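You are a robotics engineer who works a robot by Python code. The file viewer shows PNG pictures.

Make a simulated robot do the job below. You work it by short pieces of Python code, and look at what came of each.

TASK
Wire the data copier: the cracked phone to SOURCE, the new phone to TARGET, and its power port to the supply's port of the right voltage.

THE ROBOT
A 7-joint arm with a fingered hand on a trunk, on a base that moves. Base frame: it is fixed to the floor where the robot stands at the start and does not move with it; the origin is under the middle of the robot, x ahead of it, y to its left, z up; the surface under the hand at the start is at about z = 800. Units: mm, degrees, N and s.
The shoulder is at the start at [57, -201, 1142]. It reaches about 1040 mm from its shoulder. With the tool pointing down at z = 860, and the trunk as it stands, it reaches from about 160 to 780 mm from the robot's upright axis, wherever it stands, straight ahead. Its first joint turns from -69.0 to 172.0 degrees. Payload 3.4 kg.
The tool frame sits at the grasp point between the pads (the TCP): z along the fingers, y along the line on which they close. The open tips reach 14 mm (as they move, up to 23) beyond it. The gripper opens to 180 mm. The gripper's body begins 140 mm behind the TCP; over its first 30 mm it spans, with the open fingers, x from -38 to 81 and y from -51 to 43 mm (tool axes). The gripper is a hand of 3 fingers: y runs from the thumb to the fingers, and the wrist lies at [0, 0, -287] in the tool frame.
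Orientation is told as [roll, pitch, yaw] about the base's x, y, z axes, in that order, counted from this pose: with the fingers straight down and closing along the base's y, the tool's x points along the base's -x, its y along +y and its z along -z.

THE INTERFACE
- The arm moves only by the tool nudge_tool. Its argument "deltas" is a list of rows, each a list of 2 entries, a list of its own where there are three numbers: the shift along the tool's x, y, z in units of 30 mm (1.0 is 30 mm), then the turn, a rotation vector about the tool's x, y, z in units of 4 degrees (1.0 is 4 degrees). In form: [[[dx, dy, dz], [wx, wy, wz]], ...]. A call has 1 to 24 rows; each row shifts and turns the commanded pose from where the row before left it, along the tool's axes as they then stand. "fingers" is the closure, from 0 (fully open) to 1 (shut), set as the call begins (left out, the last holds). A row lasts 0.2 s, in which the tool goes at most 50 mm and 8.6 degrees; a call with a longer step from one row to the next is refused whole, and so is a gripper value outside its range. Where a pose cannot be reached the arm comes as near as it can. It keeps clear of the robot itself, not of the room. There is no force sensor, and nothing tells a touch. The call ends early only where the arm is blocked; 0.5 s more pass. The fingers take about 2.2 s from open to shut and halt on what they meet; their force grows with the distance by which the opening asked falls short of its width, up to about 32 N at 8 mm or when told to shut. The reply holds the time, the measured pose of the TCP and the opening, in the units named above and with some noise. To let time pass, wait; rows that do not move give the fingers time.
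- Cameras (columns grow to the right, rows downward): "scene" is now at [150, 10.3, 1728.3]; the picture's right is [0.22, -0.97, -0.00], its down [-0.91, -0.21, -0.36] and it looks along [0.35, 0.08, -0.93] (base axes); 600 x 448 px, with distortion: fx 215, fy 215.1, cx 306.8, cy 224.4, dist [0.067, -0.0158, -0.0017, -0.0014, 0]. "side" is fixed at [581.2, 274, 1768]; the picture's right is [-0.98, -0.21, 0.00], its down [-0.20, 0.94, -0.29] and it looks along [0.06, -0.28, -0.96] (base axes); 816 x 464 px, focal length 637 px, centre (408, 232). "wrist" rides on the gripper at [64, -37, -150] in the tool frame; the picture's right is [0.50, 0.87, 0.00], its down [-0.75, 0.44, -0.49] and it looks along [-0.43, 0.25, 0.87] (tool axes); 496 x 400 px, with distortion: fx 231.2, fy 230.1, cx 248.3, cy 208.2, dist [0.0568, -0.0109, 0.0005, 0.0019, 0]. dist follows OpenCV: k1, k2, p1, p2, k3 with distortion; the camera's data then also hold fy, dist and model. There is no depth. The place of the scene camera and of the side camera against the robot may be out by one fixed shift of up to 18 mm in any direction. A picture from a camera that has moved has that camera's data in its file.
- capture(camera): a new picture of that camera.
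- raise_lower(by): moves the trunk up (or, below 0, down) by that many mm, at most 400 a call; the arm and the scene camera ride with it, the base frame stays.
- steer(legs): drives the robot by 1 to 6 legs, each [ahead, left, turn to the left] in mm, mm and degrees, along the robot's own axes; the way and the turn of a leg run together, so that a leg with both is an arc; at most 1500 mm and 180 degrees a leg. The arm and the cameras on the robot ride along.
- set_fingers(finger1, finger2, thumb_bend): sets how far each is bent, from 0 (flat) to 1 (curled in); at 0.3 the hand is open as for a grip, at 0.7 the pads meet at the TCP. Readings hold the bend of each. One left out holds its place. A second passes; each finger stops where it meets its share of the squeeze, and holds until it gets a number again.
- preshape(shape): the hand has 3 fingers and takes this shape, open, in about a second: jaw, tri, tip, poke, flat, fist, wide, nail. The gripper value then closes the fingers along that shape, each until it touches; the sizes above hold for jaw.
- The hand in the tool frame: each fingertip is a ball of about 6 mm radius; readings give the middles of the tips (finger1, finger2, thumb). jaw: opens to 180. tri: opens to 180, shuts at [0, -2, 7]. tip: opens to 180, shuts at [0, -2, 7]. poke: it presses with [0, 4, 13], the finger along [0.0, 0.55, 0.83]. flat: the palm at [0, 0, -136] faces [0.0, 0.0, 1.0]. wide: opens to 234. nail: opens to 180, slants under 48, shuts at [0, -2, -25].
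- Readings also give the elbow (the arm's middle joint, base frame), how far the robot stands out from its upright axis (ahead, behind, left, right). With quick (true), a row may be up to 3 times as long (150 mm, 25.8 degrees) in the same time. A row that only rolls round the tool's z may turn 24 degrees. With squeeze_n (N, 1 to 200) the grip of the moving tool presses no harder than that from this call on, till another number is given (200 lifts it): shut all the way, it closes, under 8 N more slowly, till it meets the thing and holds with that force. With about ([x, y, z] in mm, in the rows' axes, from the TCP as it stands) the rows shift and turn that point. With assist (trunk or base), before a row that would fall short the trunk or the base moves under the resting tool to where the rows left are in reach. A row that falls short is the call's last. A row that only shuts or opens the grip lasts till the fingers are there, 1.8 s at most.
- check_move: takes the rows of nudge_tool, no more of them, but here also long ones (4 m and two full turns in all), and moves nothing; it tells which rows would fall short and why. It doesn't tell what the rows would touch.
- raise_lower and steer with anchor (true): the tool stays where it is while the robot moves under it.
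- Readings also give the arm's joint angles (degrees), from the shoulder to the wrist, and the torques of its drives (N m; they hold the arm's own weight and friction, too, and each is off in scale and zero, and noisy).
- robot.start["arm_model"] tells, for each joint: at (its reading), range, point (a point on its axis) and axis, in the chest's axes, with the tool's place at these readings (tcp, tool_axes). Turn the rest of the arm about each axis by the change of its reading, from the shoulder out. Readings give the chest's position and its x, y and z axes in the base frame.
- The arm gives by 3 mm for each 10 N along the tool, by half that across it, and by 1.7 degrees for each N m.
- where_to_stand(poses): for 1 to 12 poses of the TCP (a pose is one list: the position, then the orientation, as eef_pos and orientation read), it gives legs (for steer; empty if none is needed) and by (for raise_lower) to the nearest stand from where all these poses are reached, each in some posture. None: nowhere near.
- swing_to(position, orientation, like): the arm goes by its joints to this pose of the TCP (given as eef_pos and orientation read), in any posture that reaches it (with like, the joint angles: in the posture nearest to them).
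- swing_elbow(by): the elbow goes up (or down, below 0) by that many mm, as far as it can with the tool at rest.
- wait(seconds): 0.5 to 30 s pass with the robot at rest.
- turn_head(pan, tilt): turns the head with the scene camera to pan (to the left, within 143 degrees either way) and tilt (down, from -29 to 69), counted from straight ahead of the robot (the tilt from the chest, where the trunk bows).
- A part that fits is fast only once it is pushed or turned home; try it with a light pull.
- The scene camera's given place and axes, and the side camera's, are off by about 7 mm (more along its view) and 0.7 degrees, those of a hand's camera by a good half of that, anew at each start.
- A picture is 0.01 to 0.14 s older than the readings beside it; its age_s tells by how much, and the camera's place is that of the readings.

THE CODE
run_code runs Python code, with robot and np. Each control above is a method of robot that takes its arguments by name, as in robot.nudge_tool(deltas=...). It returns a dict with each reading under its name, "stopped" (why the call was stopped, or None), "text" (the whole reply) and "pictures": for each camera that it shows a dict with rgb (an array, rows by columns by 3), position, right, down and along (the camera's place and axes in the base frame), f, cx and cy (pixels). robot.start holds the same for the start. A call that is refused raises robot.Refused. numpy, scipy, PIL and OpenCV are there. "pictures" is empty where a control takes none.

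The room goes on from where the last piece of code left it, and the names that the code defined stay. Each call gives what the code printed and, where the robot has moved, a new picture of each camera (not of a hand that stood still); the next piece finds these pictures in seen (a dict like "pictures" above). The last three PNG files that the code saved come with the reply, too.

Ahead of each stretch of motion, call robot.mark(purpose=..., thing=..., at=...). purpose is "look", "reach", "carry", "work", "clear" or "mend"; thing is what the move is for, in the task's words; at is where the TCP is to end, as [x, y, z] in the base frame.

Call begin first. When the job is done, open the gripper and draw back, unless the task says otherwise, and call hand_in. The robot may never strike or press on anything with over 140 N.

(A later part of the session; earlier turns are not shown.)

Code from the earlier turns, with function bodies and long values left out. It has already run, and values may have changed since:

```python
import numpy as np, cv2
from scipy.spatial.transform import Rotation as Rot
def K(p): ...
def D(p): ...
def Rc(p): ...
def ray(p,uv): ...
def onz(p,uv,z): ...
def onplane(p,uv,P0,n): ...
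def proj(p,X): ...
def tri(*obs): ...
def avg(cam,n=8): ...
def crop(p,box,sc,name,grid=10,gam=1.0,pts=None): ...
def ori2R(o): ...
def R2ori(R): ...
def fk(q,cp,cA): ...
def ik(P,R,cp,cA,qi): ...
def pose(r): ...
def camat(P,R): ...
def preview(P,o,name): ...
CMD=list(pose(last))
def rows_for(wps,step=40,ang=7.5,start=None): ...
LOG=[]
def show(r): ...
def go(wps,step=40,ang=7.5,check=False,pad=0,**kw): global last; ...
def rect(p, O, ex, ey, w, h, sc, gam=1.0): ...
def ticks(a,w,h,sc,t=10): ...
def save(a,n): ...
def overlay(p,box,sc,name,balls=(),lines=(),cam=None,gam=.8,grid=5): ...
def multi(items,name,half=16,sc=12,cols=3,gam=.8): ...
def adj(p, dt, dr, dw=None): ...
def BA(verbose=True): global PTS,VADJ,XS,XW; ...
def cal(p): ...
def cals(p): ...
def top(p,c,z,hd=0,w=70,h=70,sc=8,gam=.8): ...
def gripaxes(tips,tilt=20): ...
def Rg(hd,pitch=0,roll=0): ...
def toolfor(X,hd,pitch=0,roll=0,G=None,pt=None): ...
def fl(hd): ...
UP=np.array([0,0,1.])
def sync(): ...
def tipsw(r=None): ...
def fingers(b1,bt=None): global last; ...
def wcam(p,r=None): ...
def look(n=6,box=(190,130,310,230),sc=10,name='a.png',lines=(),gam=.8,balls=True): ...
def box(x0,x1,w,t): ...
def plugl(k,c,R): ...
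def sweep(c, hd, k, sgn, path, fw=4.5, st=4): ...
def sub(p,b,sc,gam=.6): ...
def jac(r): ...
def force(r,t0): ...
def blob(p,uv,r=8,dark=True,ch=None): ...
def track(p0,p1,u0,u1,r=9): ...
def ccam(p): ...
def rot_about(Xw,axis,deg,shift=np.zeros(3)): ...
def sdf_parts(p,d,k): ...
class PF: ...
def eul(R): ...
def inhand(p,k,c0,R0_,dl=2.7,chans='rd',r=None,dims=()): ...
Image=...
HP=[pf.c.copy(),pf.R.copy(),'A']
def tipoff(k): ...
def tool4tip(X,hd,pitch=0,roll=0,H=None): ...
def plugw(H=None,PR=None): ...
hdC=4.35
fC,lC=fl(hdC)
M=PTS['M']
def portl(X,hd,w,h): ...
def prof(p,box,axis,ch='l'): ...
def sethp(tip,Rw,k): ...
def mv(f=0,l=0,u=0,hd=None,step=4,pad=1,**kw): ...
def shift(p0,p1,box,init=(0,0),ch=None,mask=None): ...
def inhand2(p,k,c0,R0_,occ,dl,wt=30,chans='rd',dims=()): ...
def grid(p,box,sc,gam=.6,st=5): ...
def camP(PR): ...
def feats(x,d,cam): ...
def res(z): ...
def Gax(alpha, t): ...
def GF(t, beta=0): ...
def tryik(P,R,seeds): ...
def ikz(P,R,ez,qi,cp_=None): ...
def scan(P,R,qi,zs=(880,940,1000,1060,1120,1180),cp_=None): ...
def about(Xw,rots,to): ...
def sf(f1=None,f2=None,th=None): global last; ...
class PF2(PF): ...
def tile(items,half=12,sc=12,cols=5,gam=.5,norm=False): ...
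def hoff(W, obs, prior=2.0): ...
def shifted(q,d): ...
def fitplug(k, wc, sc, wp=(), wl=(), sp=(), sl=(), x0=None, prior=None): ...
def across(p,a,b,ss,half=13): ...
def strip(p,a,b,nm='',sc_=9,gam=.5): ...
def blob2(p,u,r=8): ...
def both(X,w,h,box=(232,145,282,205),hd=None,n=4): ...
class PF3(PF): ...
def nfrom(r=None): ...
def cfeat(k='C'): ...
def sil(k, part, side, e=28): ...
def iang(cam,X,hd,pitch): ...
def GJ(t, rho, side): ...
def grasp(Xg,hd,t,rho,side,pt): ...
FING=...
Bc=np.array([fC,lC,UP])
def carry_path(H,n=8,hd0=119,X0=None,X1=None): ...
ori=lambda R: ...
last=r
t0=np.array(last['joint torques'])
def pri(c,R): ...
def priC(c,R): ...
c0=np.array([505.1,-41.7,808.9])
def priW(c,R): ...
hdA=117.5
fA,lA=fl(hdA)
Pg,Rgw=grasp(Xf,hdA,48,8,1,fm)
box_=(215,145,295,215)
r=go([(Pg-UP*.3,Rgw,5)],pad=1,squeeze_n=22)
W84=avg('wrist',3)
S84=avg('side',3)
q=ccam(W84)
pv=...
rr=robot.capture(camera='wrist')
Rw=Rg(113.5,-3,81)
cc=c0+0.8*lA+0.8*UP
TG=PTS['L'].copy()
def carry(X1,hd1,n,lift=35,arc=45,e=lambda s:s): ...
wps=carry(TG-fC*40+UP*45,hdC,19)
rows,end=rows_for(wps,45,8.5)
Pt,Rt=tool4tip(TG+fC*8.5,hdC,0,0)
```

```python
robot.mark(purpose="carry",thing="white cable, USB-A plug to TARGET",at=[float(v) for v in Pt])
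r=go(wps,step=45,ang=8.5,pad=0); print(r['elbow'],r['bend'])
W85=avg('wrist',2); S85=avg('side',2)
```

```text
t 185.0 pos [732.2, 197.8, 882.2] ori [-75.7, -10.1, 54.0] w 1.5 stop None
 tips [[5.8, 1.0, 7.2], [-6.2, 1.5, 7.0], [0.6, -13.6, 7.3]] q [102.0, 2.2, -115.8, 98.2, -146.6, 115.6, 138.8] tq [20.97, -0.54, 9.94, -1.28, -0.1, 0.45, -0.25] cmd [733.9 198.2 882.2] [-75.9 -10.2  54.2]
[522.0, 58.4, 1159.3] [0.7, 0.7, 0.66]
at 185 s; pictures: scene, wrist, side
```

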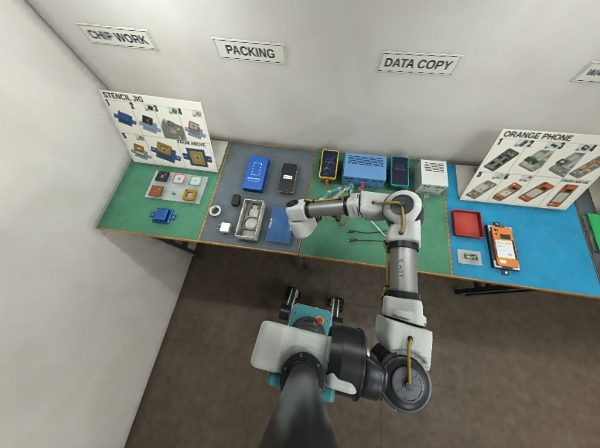

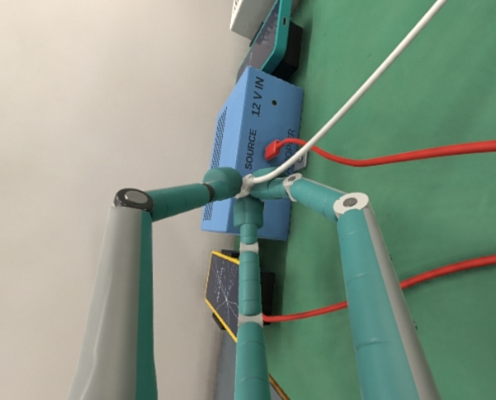

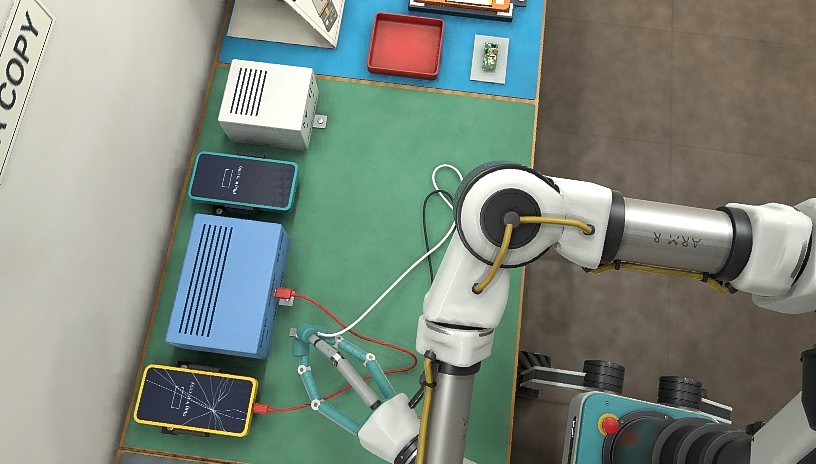

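```python
W85=avg('wrist',4); S85=avg('side',4); q=ccam(W85); t0=np.array(last['joint torques'])
L=plugl('A',CMD[0]+CMD[1]@HP[0],CMD[1]@HP[1])
box_=(220,160,290,215)
overlay(W85,box_,14,'a.png',[],L+portl(TG,hdC,12.7,5.2),cam=q,gam=.8); save(np.hstack([np.array(Image.open('a.png')),grid(W85,box_,14,.8)]),'a.png')
sb=(282,315,332,355); overlay(S85,sb,18,'c.png',[],L,cam=cals(S85)); save(np.hstack([np.array(Image.open('c.png')),grid(S85,sb,18,.8)]),'c.png')
box2=(235,10,315,170); overlay(W85,box2,7,'b.png',[],portl(PTS['P'],hdC,6,6)+portl(PTS['T'],hdC,9.3,3.5)+plugl('A',M-fC*11.8,Rg(hdC,0,0)),cam=q,gam=.8); save(np.hstack([np.array(Image.open('b.png')),grid(W85,box2,7,.8,10)]),'b.png')
```

```text
at 185 s; pictures: a.png, c.png, b.png
```

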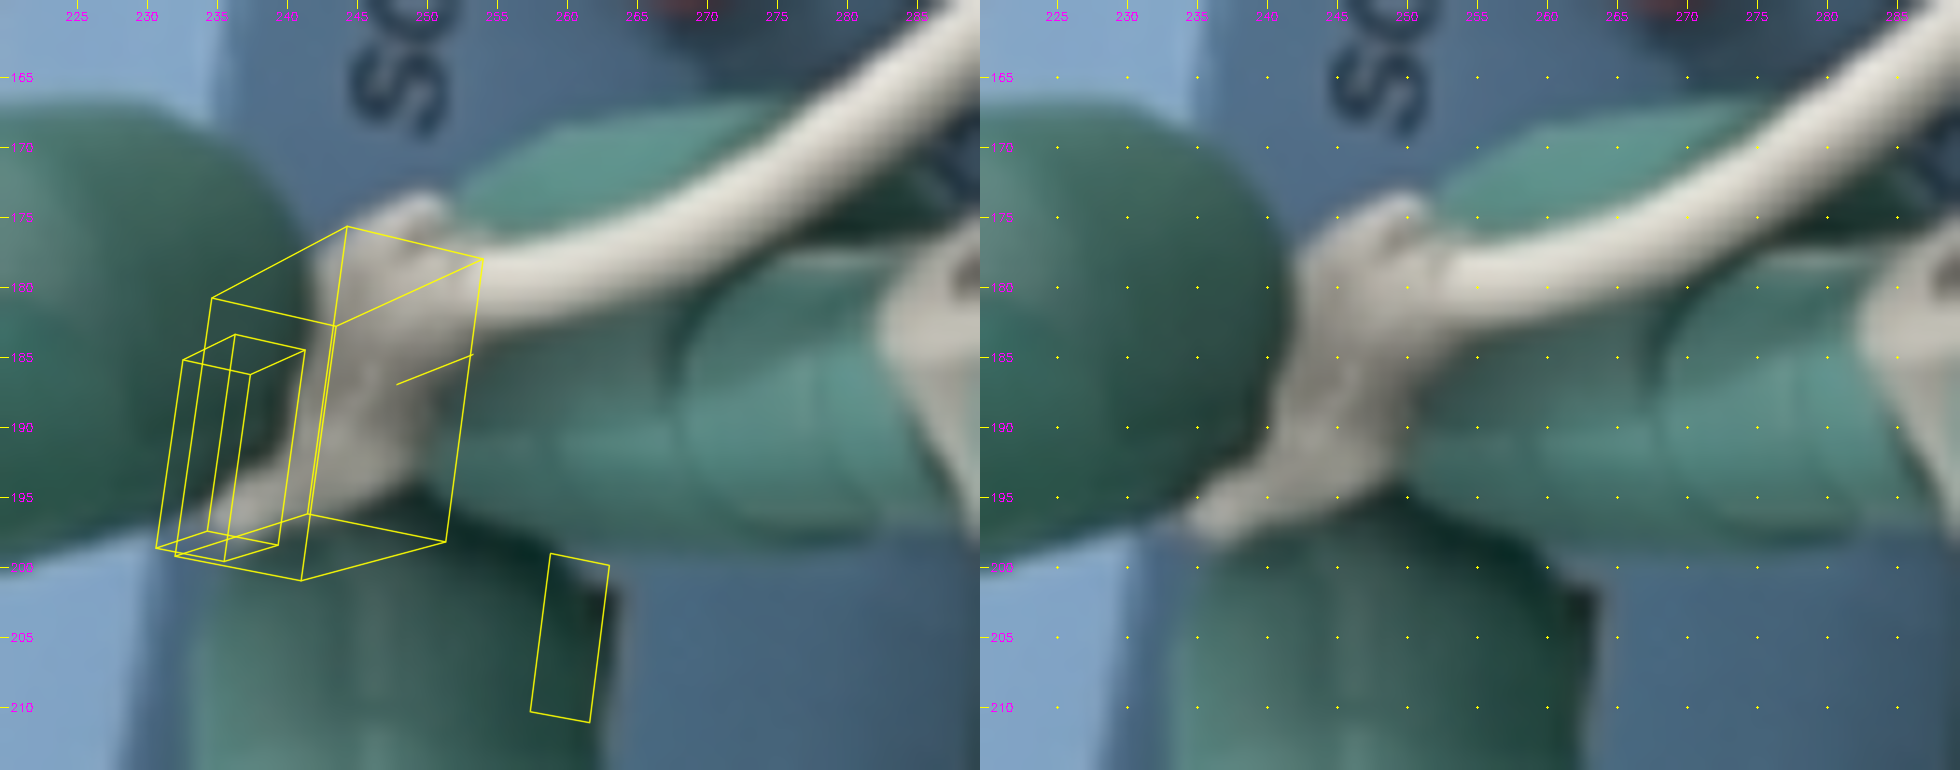

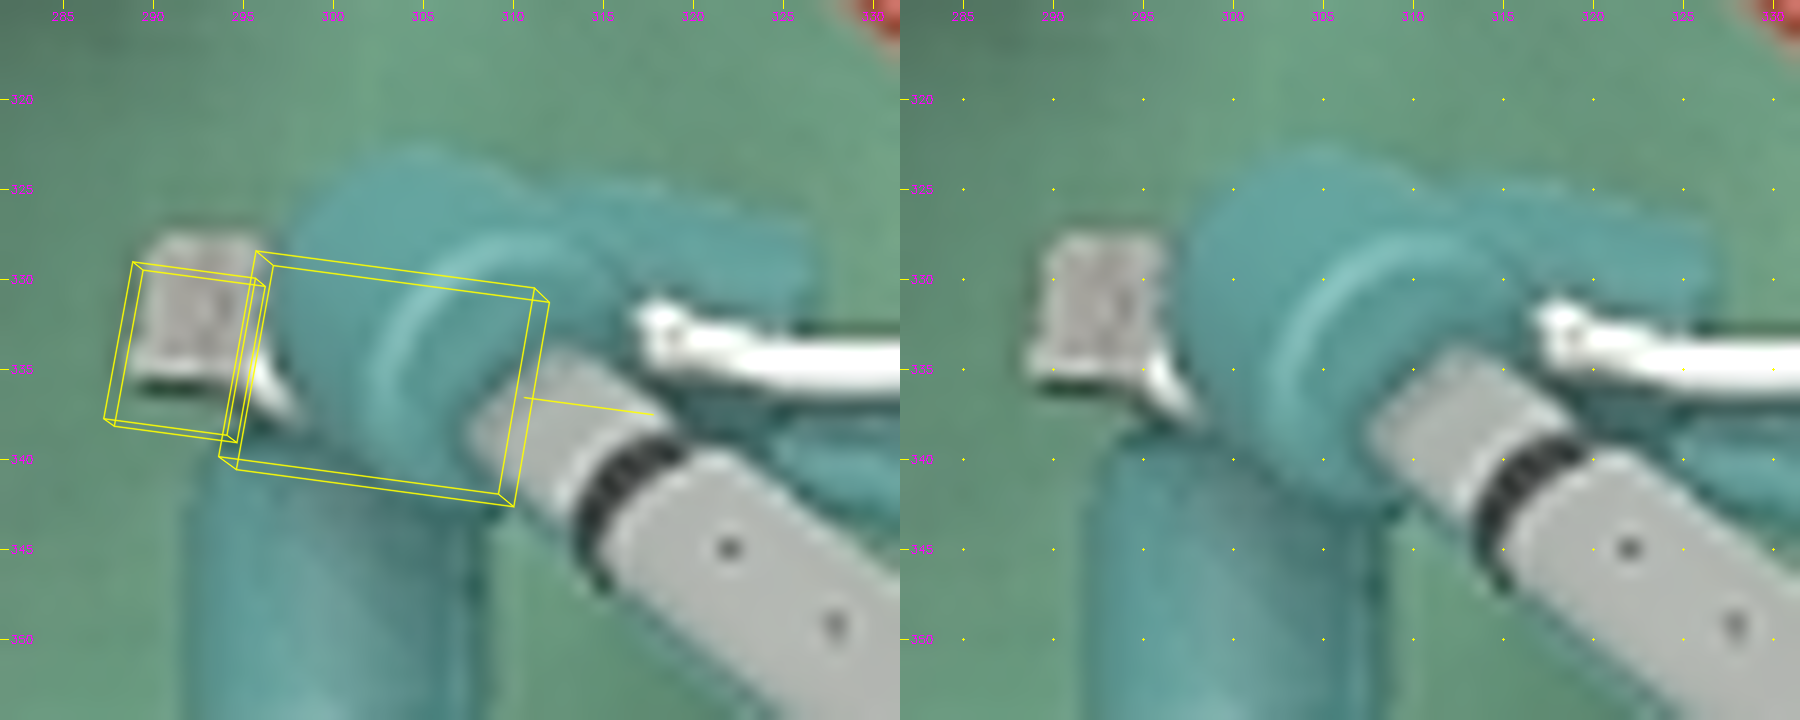

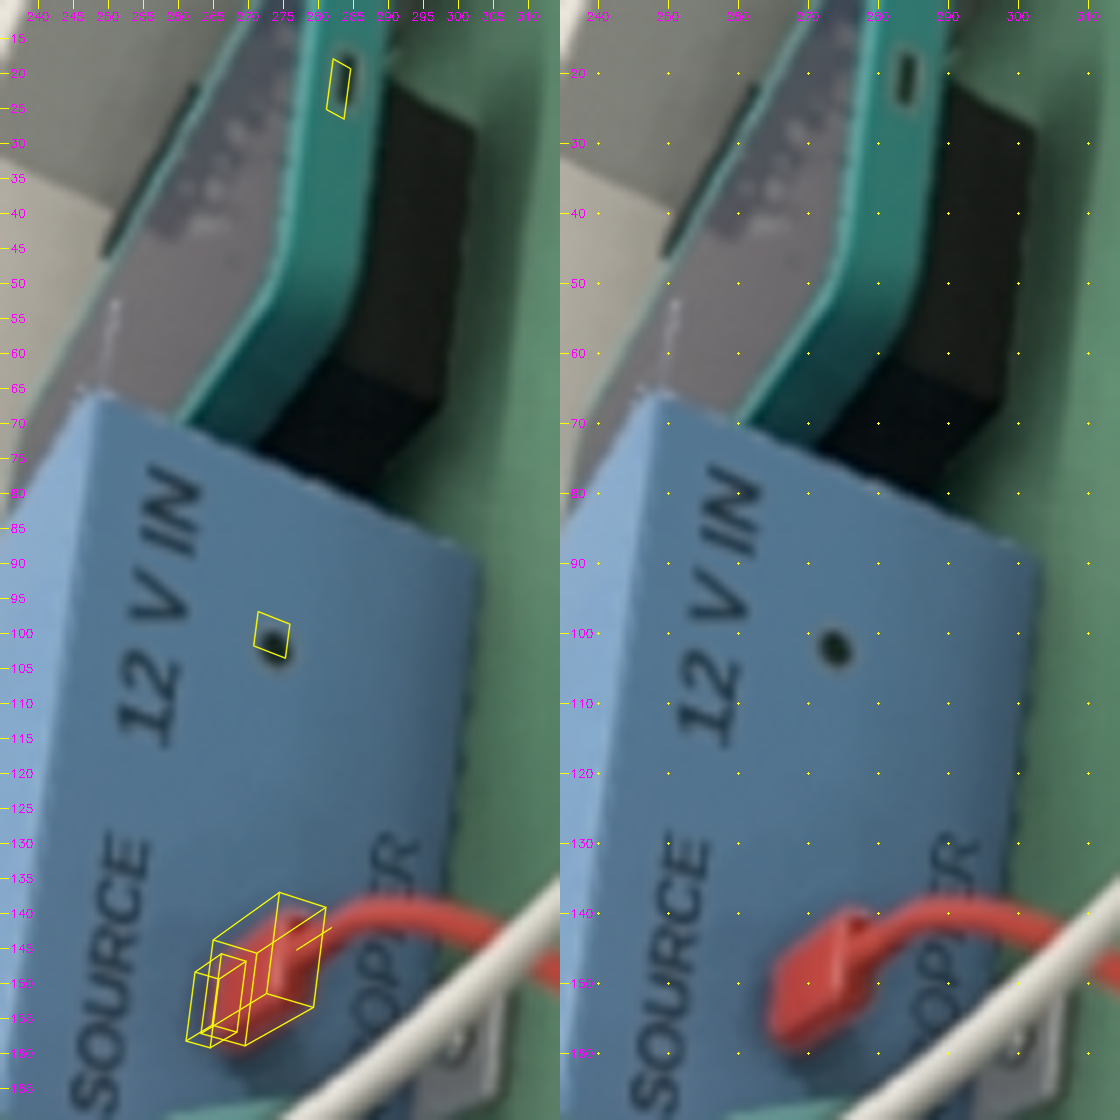

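```python
d85,res=hoff(W85,[(PTS['P'],(273.8,102.3)),(TG-lC*6.35-UP*2.6,(263.7,201.2))],prior=1.5); print(d85,res.round(1))
wc=shifted(q,d85); sc=cals(S85); X0,e0=plugw()
x85=fitplug('A',wc,sc,
  wp=[((-20.75,0,0),(252.6,180.2))],
  wl=[((0,-7.4,2.8),(10,-7.4,2.8),(243,176.9)),((0,-7.4,2.8),(10,-7.4,2.8),(247.5,173.9)),((0,7.6,-2.4),(10,7.6,-2.4),(237.5,198.6)),((0,7.6,-2.4),(10,7.6,-2.4),(247,194.8))],
  sp=[((-20.75,0,0),(319.3,333.3))],
  sl=[((11,-6,1.5),(20,-6,1.5),(292.5,327.4)),((11,6,-1.5),(20,6,-1.5),(292.5,336.5)),((20.25,-5,2.25),(20.25,5,2.25),(289.2,331.5))],
  x0=np.r_[X0,e0],prior=lambda x:np.r_[(x[5]+5)/6,x[4]/5])
Rw=Rg(*x85[3:]); cc=x85[:3]-Rw[:,0]*tipoff('A')
overlay(W85,box_,14,'a.png',[],plugl('A',cc,Rw)+portl(TG,hdC,12.7,5.2),cam=wc,gam=.8); save(np.hstack([np.array(Image.open('a.png')),grid(W85,box_,14,1.3)]),'a.png')
overlay(S85,sb,18,'c.png',[],plugl('A',cc,Rw),cam=sc)
print(X0,(CMD[0]+d85+np.array(last['fingertips'])@CMD[1].T-cc)@Rw)
```

```text
[-1.12 -1.32  1.59] [ 0.1 -0.6 -0.2  0.3 -0.7 -0.9  1.1]
tip [762.71 191.3  886.29] hd,pitch,roll [ 6.32 -2.7  10.91] sd [0.48 0.49 0.88 0.85 1.44 2.14] res [ 1.2  0.5 -0.5 -1.   1.  -0.6 -0.6  1.7 -0.2 -0.1 -0.1  2.7 -0.5]
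[763.65 194.27 886.26] [[-7.11 -0.96 -7.42]
 [ 0.54  8.29 -7.11]
 [-3.34  1.39  7.43]]
at 185 s; pictures: a.png, c.png
```

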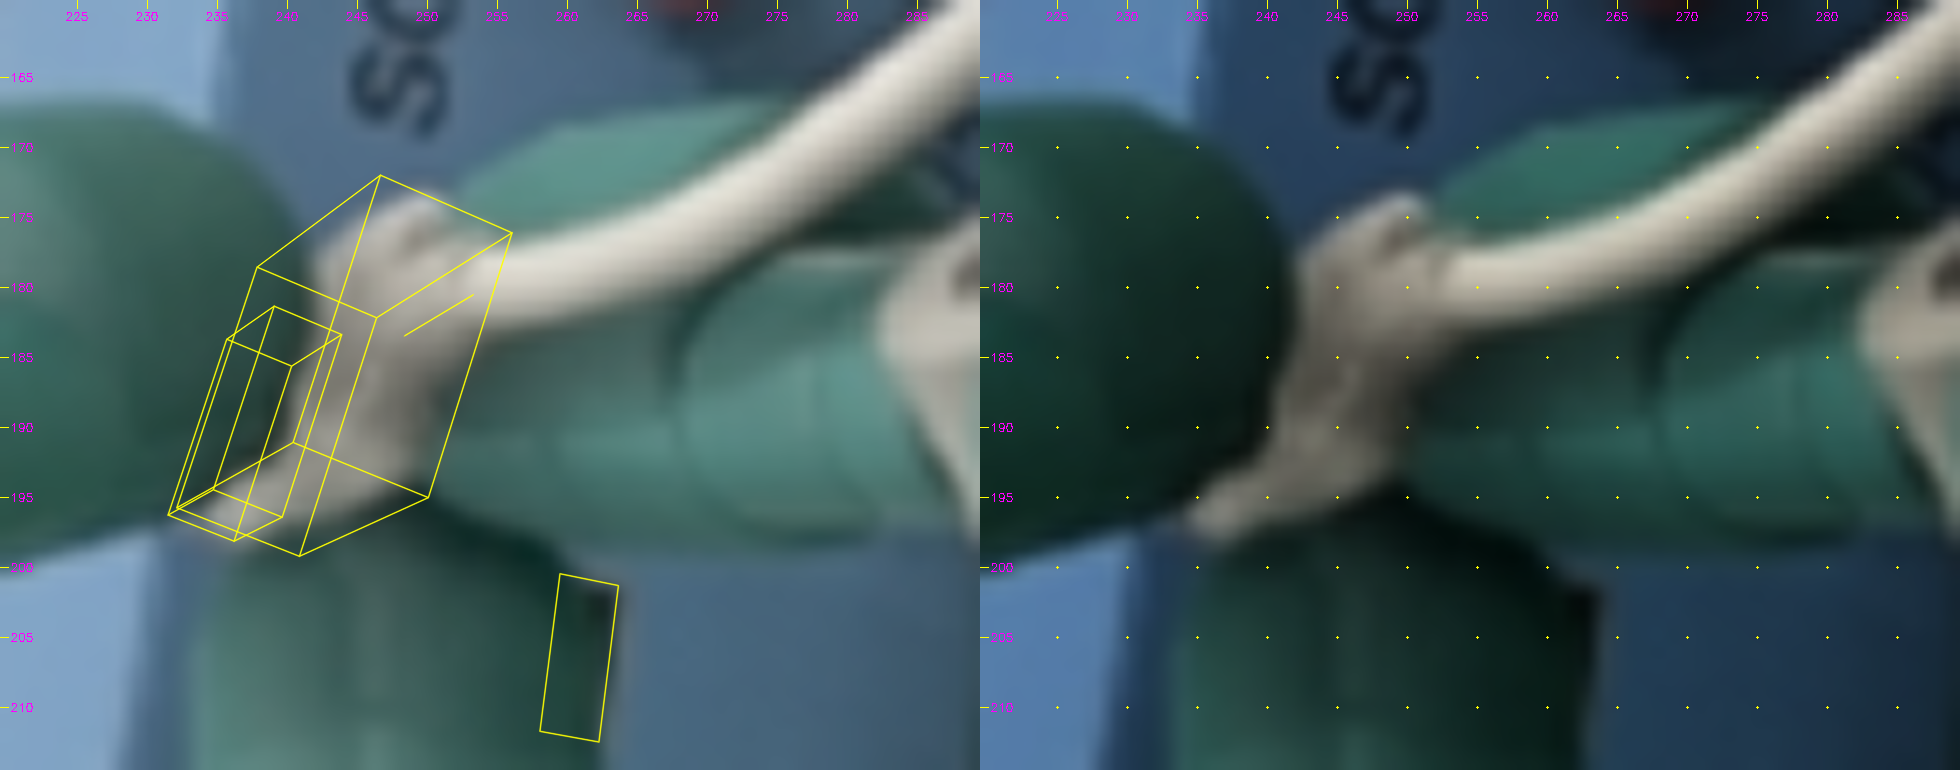

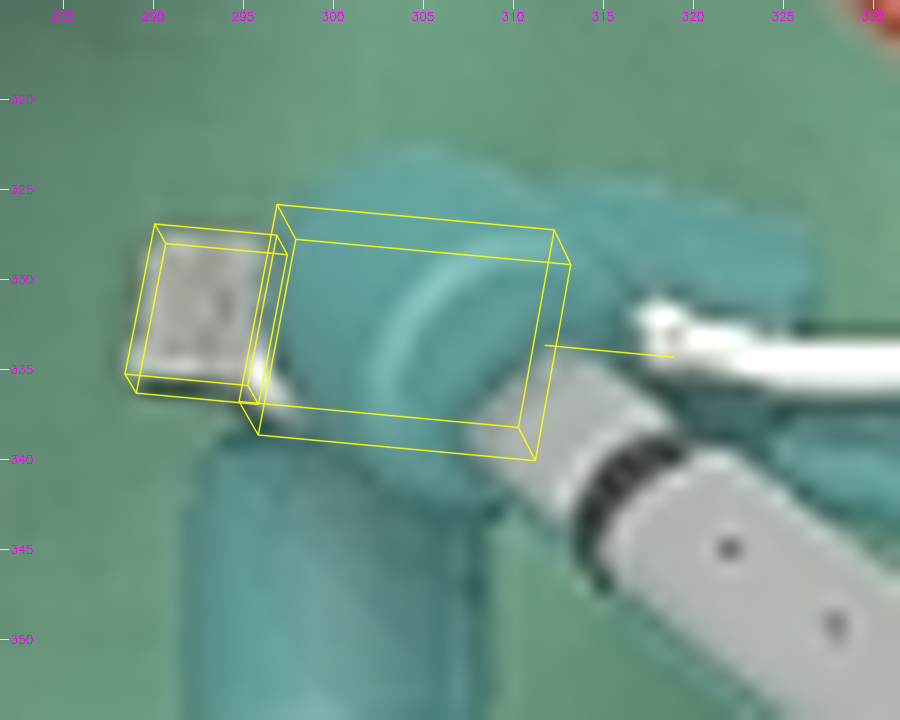

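```python
sethp(x85[:3]-d85,Rg(*x85[3:]),'A')
X,e=plugw()
r=go([tool4tip(TG-fC*28+UP*1,hdC,e[1],e[2])],step=18,pad=0,squeeze_n=24)
sf(th=.77)
W86=avg('wrist',4); S86=avg('side',4); q=ccam(W86); t0=np.array(last['joint torques'])
def look(W,S,box_=(220,160,290,215),sb=None,port=None,wc=None,pl=None):
    wc=wc or ccam(W); L=plugl(HP[2],CMD[0]+CMD[1]@HP[0],CMD[1]@HP[1]) if pl is None else pl
    if port is not None: L=L+portl(*port)
    overlay(W,box_,14,'a.png',[],L,cam=wc,gam=.8); save(np.hstack([np.array(Image.open('a.png')),grid(W,box_,14,.8)]),'a.png')
    if sb is None:
        u=proj(cals(S),plugw()[0]).round().astype(int); sb=(u[0]-22,u[1]-18,u[0]+38,u[1]+22)
    overlay(S,sb,16,'c.png',[],L,cam=cals(S)); save(np.hstack([np.array(Image.open('c.png')),grid(S,sb,16,.8)]),'c.png')
look(W86,S86,port=(TG,hdC,12.7,5.2))
```

```text
t 186.2 pos [744.8, 201.6, 840.3] ori [-75.7, -10.3, 52.2] w 1.5 stop None
 tips [[9.9, 8.0, 8.5], [-6.0, 6.0, 7.1], [-0.3, -5.2, 4.1]] q [102.9, -5.2, -125.5, 89.0, -139.2, 108.3, 146.1] tq [20.46, 0.84, 8.84, -2.26, -0.1, 0.47, -0.28] cmd [745.9 201.8 839.8] [-75.9 -10.2  52.2]
bend [0.65, 0.7, 0.74] tips [[13.8, 7.0, 10.2], [-8.6, -1.9, 7.4], [-0.6, 1.6, 3.6]] pos [744.7, 201.5, 839.9] [-75.8, -10.2, 52.3] None
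at 189 s; pictures: scene, wrist, side, a.png, c.png
```

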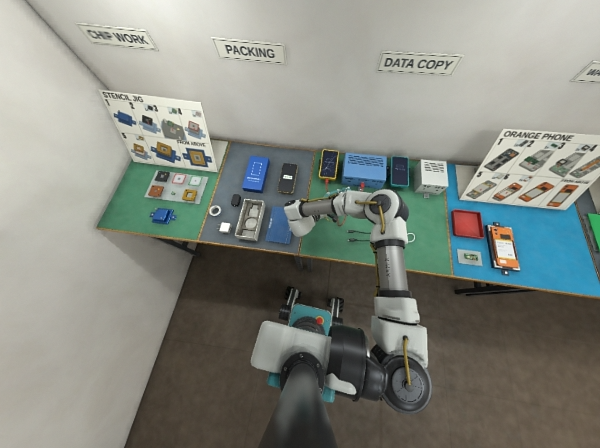

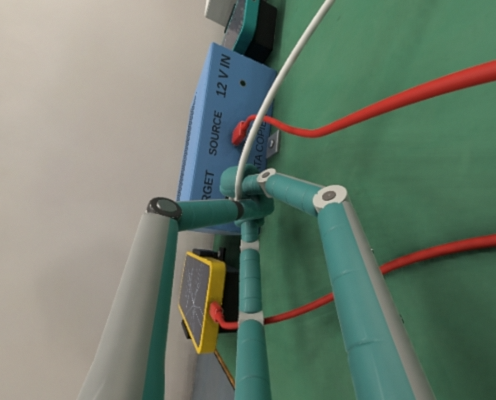

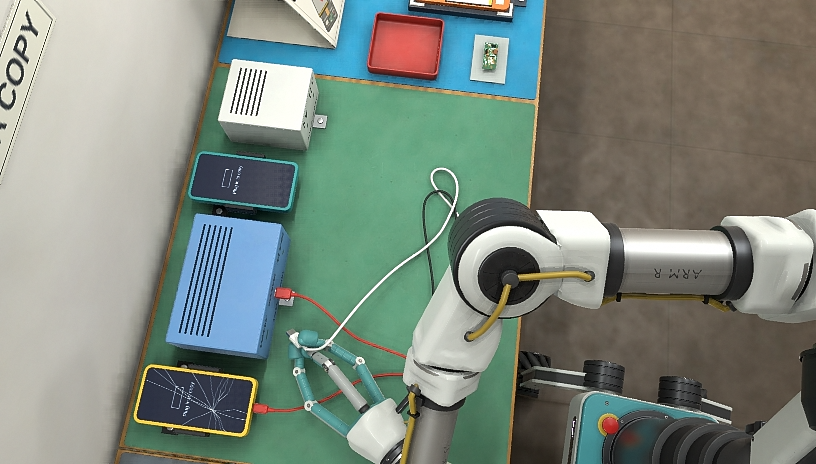

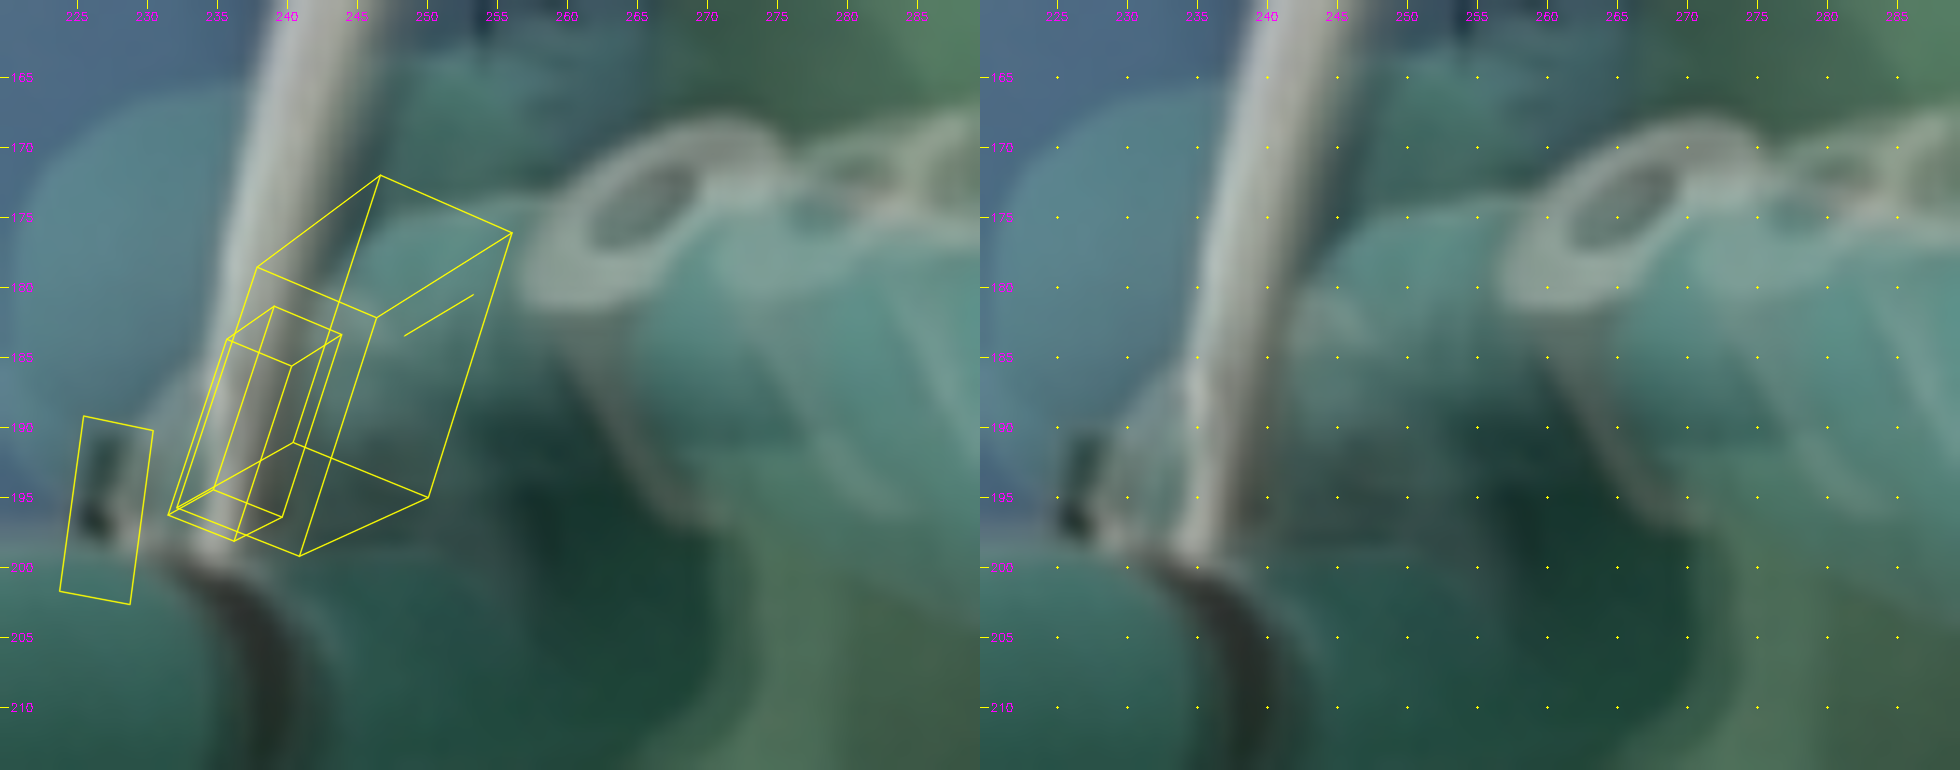

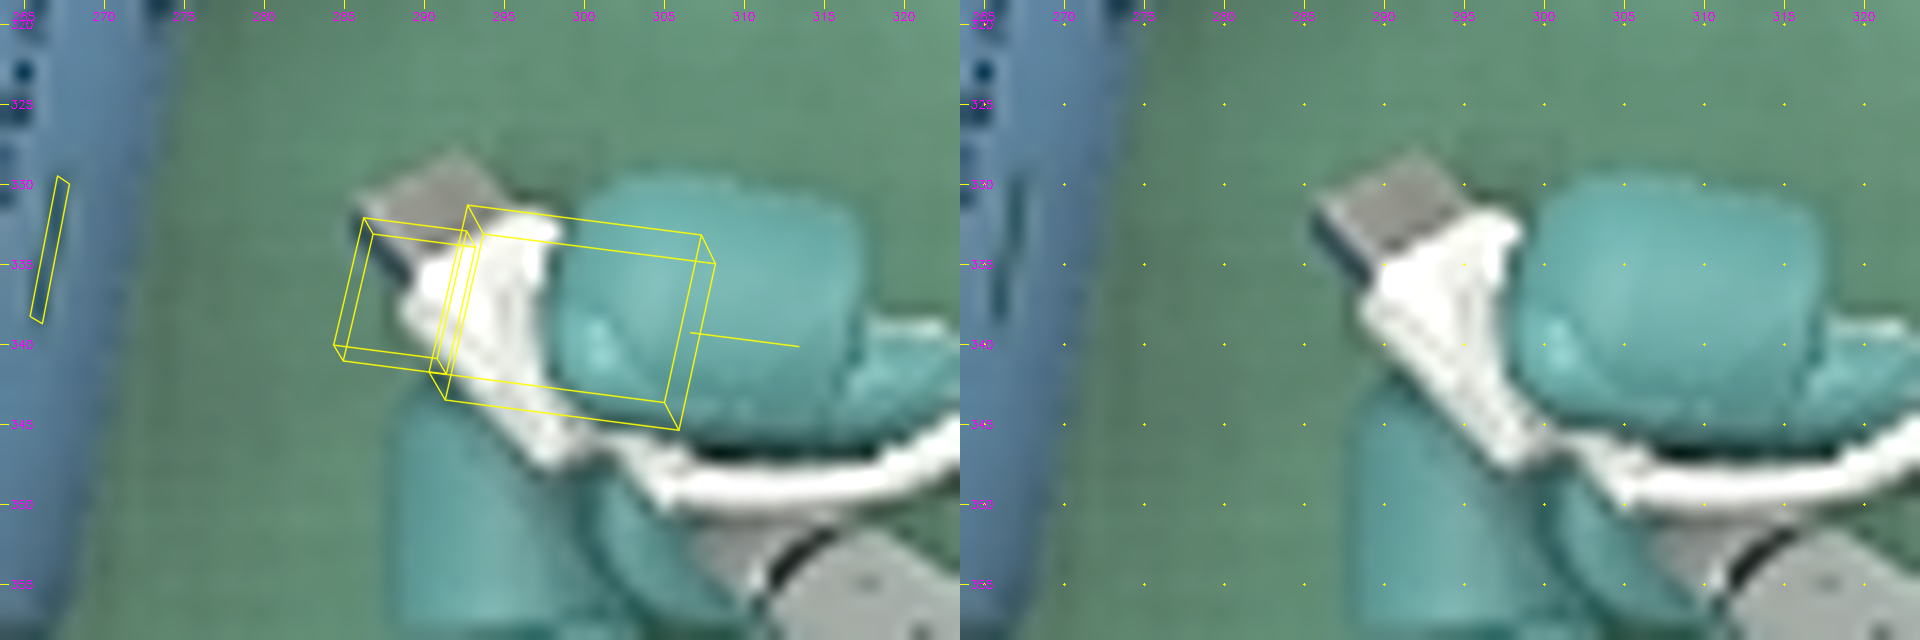

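```python
W87=avg('wrist',2); S87=avg('side',2)
save(grid(W87,(170,130,350,260),8,.7,10),'a.png'); save(grid(S87,(275,315,365,400),12,.8),'c.png')
print(robot.check_move(deltas=[[[0,0,0],[0,0,0]]])['text'])
```

```text
every row is in reach
fingertips at the last pose, as now bent (base frame): [[748.0, 197.0, 858.0], [754.0, 202.0, 837.0], [744.0, 207.0, 827.0]]
at 189 s; pictures: scene, wrist, side, a.png, c.png
```

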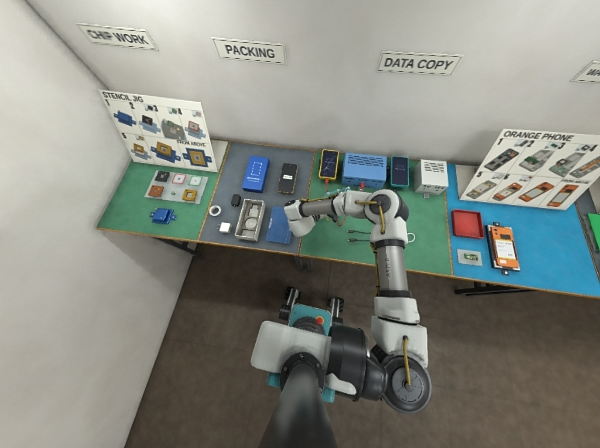

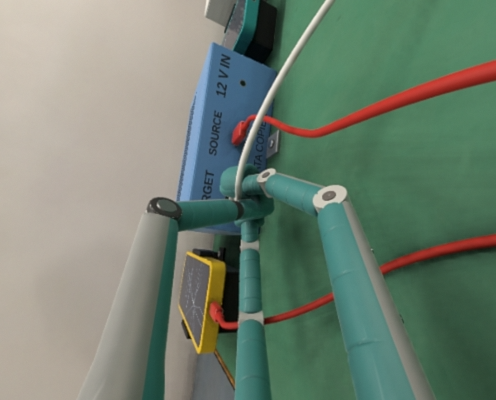

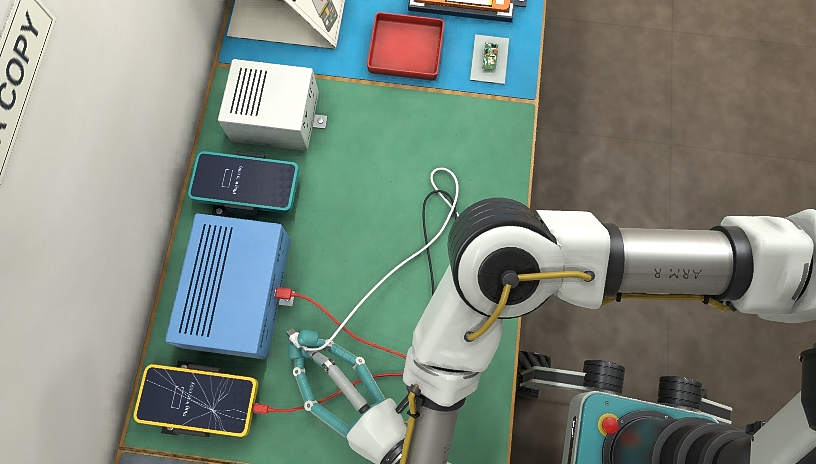

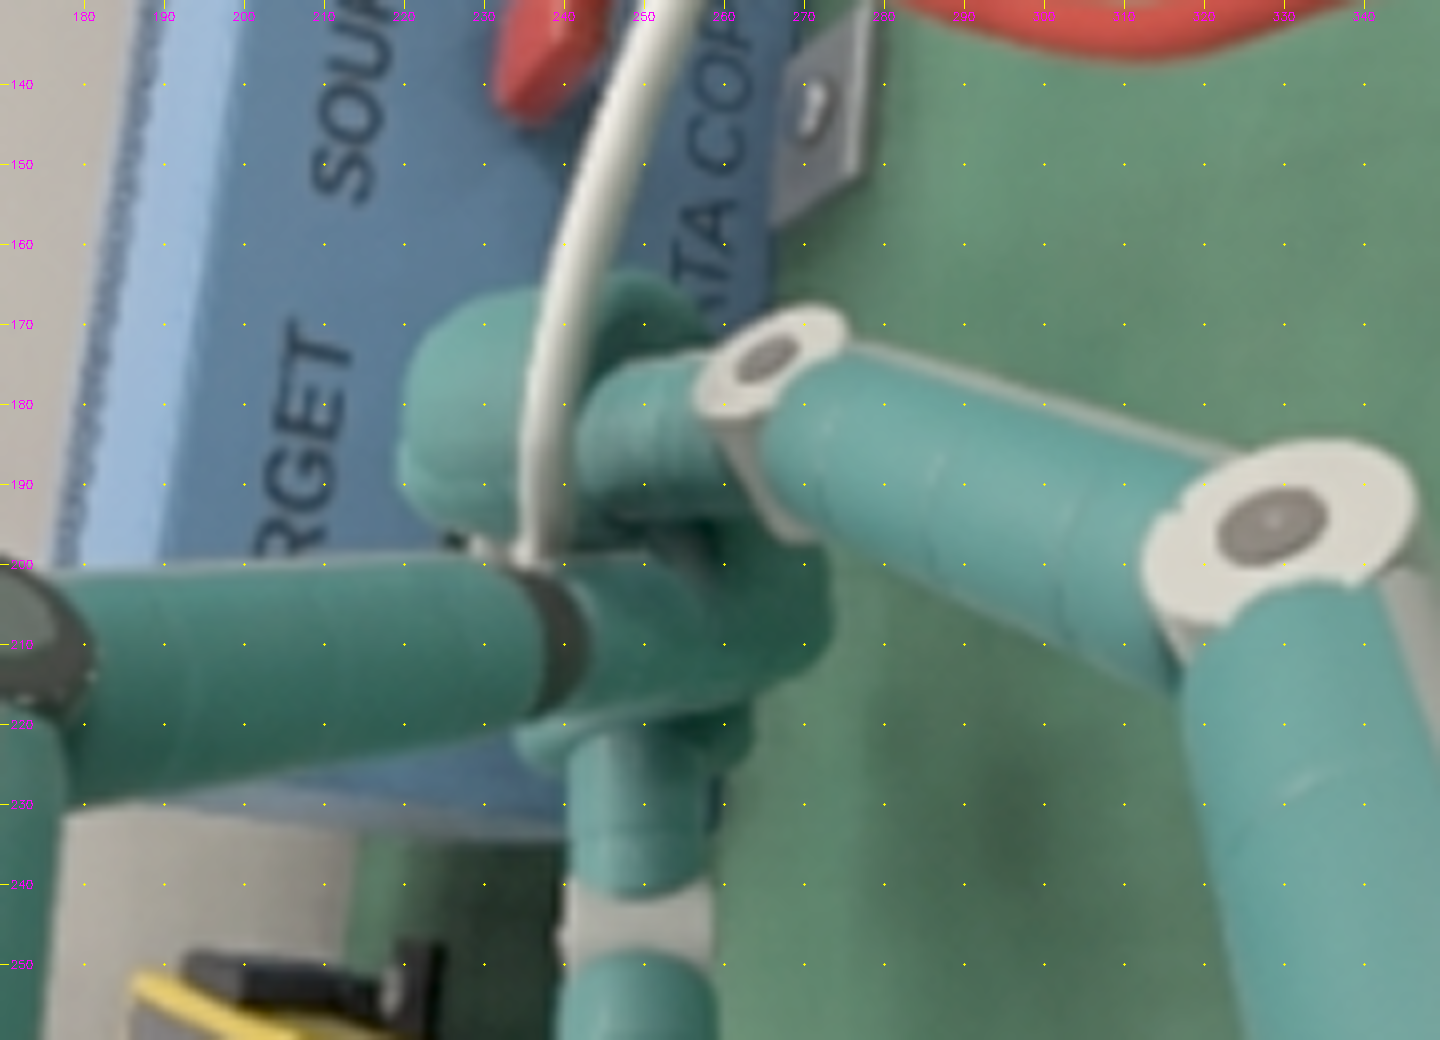

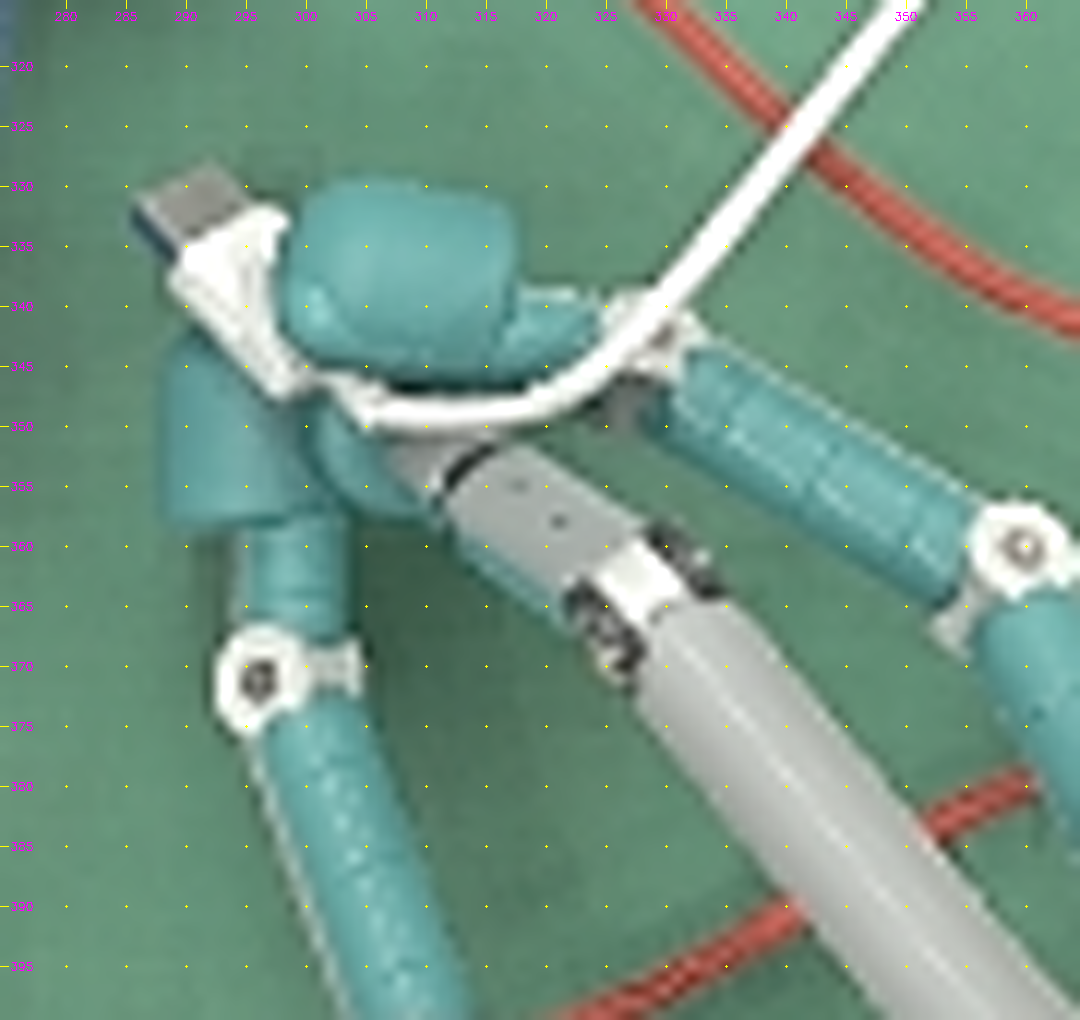

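```python
tipsT=(np.array([[748,197,858],[754,202,837],[744,207,827.]])-pose(last)[0])@CMD[1]; print(tipsT)
ptS=(tipsT[0]+tipsT[1])/2
Ps,Rs=grasp([690,90,822],55,42,8,1,ptS)
from scipy.spatial.transform import Slerp
def arc(P1,R1,n,lift,P0=None,R0=None):
    P0=CMD[0] if P0 is None else P0; R0=CMD[1] if R0 is None else R0
    sl=Slerp([0,1],Rot.from_matrix([R0,R1])); return [(P0+(P1-P0)*s+UP*lift*np.sin(np.pi*s),sl(s).as_matrix()) for s in np.linspace(0,1,n+1)[1:]]
print(np.degrees(Rot.from_matrix(CMD[1].T@Rs).magnitude()))
wps=arc(Ps+UP*14,Rs,12,38)+[(Ps,Rs,7)]
rows,end=rows_for(wps,45,8.5); print(len(rows)); print(robot.check_move(deltas=rows)['text'])
```

```text
[[ -1.68 -18.85   0.79]
 [ -5.49   2.09   7.79]
 [ -1.58  13.94  -0.54]]
89.25988428822114
14
every row is in reach
fingertips at the last pose, as now bent (base frame): [[696.0, 80.0, 822.0], [683.0, 98.0, 822.0], [669.0, 98.0, 827.0]]
at 189 s; pictures: scene, wrist, side
```

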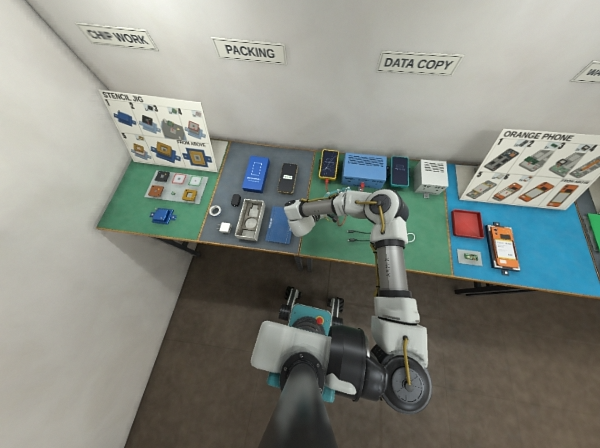

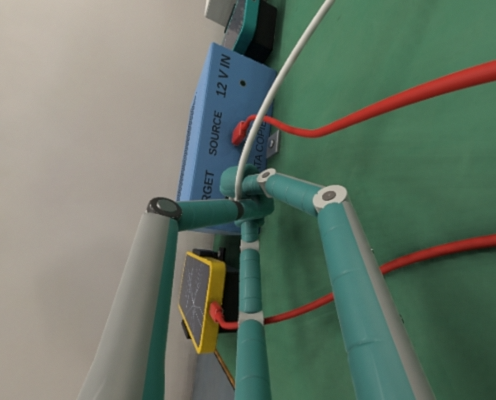

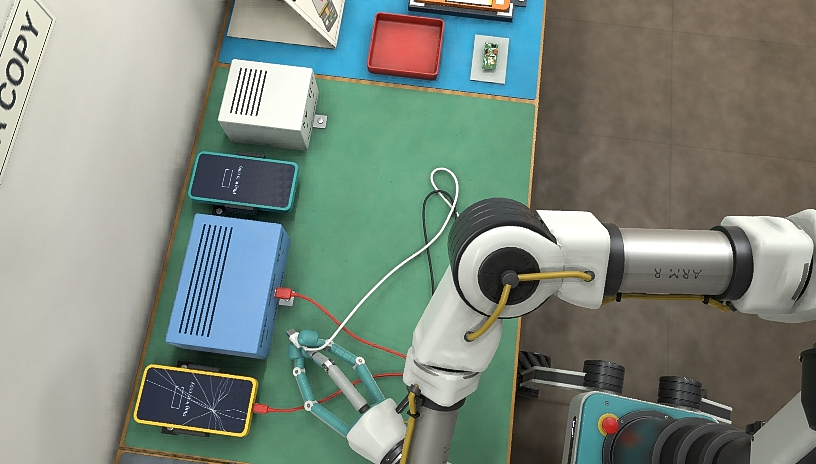

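```python
robot.mark(purpose="mend",thing="white cable, USB-A plug: set down to grip anew",at=[float(v) for v in Ps])
wps[-1]=(Ps+UP*4,Rs,10)
r=go(wps,step=45,ang=8.5); print(r['elbow'],r['bend'])
W88=avg('wrist',2); S88=avg('side',2)
save(grid(W88,(170,130,350,260),8,.7,10),'a.png'); u=proj(cals(S88),Ps).round().astype(int); save(grid(S88,(u[0]-40,u[1]-45,u[0]+50,u[1]+40),12,.8),'c.png')
```

```text
t 192.2 pos [679.9, 90.0, 826.7] ori [10.9, -41.7, 47.9] w 17.1 stop None
 tips [[-1.6, -17.6, 0.0], [-8.8, 5.9, 6.8], [-0.8, 14.0, -1.2]] q [96.2, 65.7, -110.6, 99.6, -59.6, 35.5, 50.2] tq [15.68, -0.1, 11.94, 0.05, 0.91, -0.2, -0.28] cmd [680.1  90.2 827.9] [ 10.7 -41.5  47.9]
[322.0, -293.8, 1136.9] [0.75, 0.68, 0.78]
at 192 s; pictures: scene, wrist, side, a.png, c.png
```

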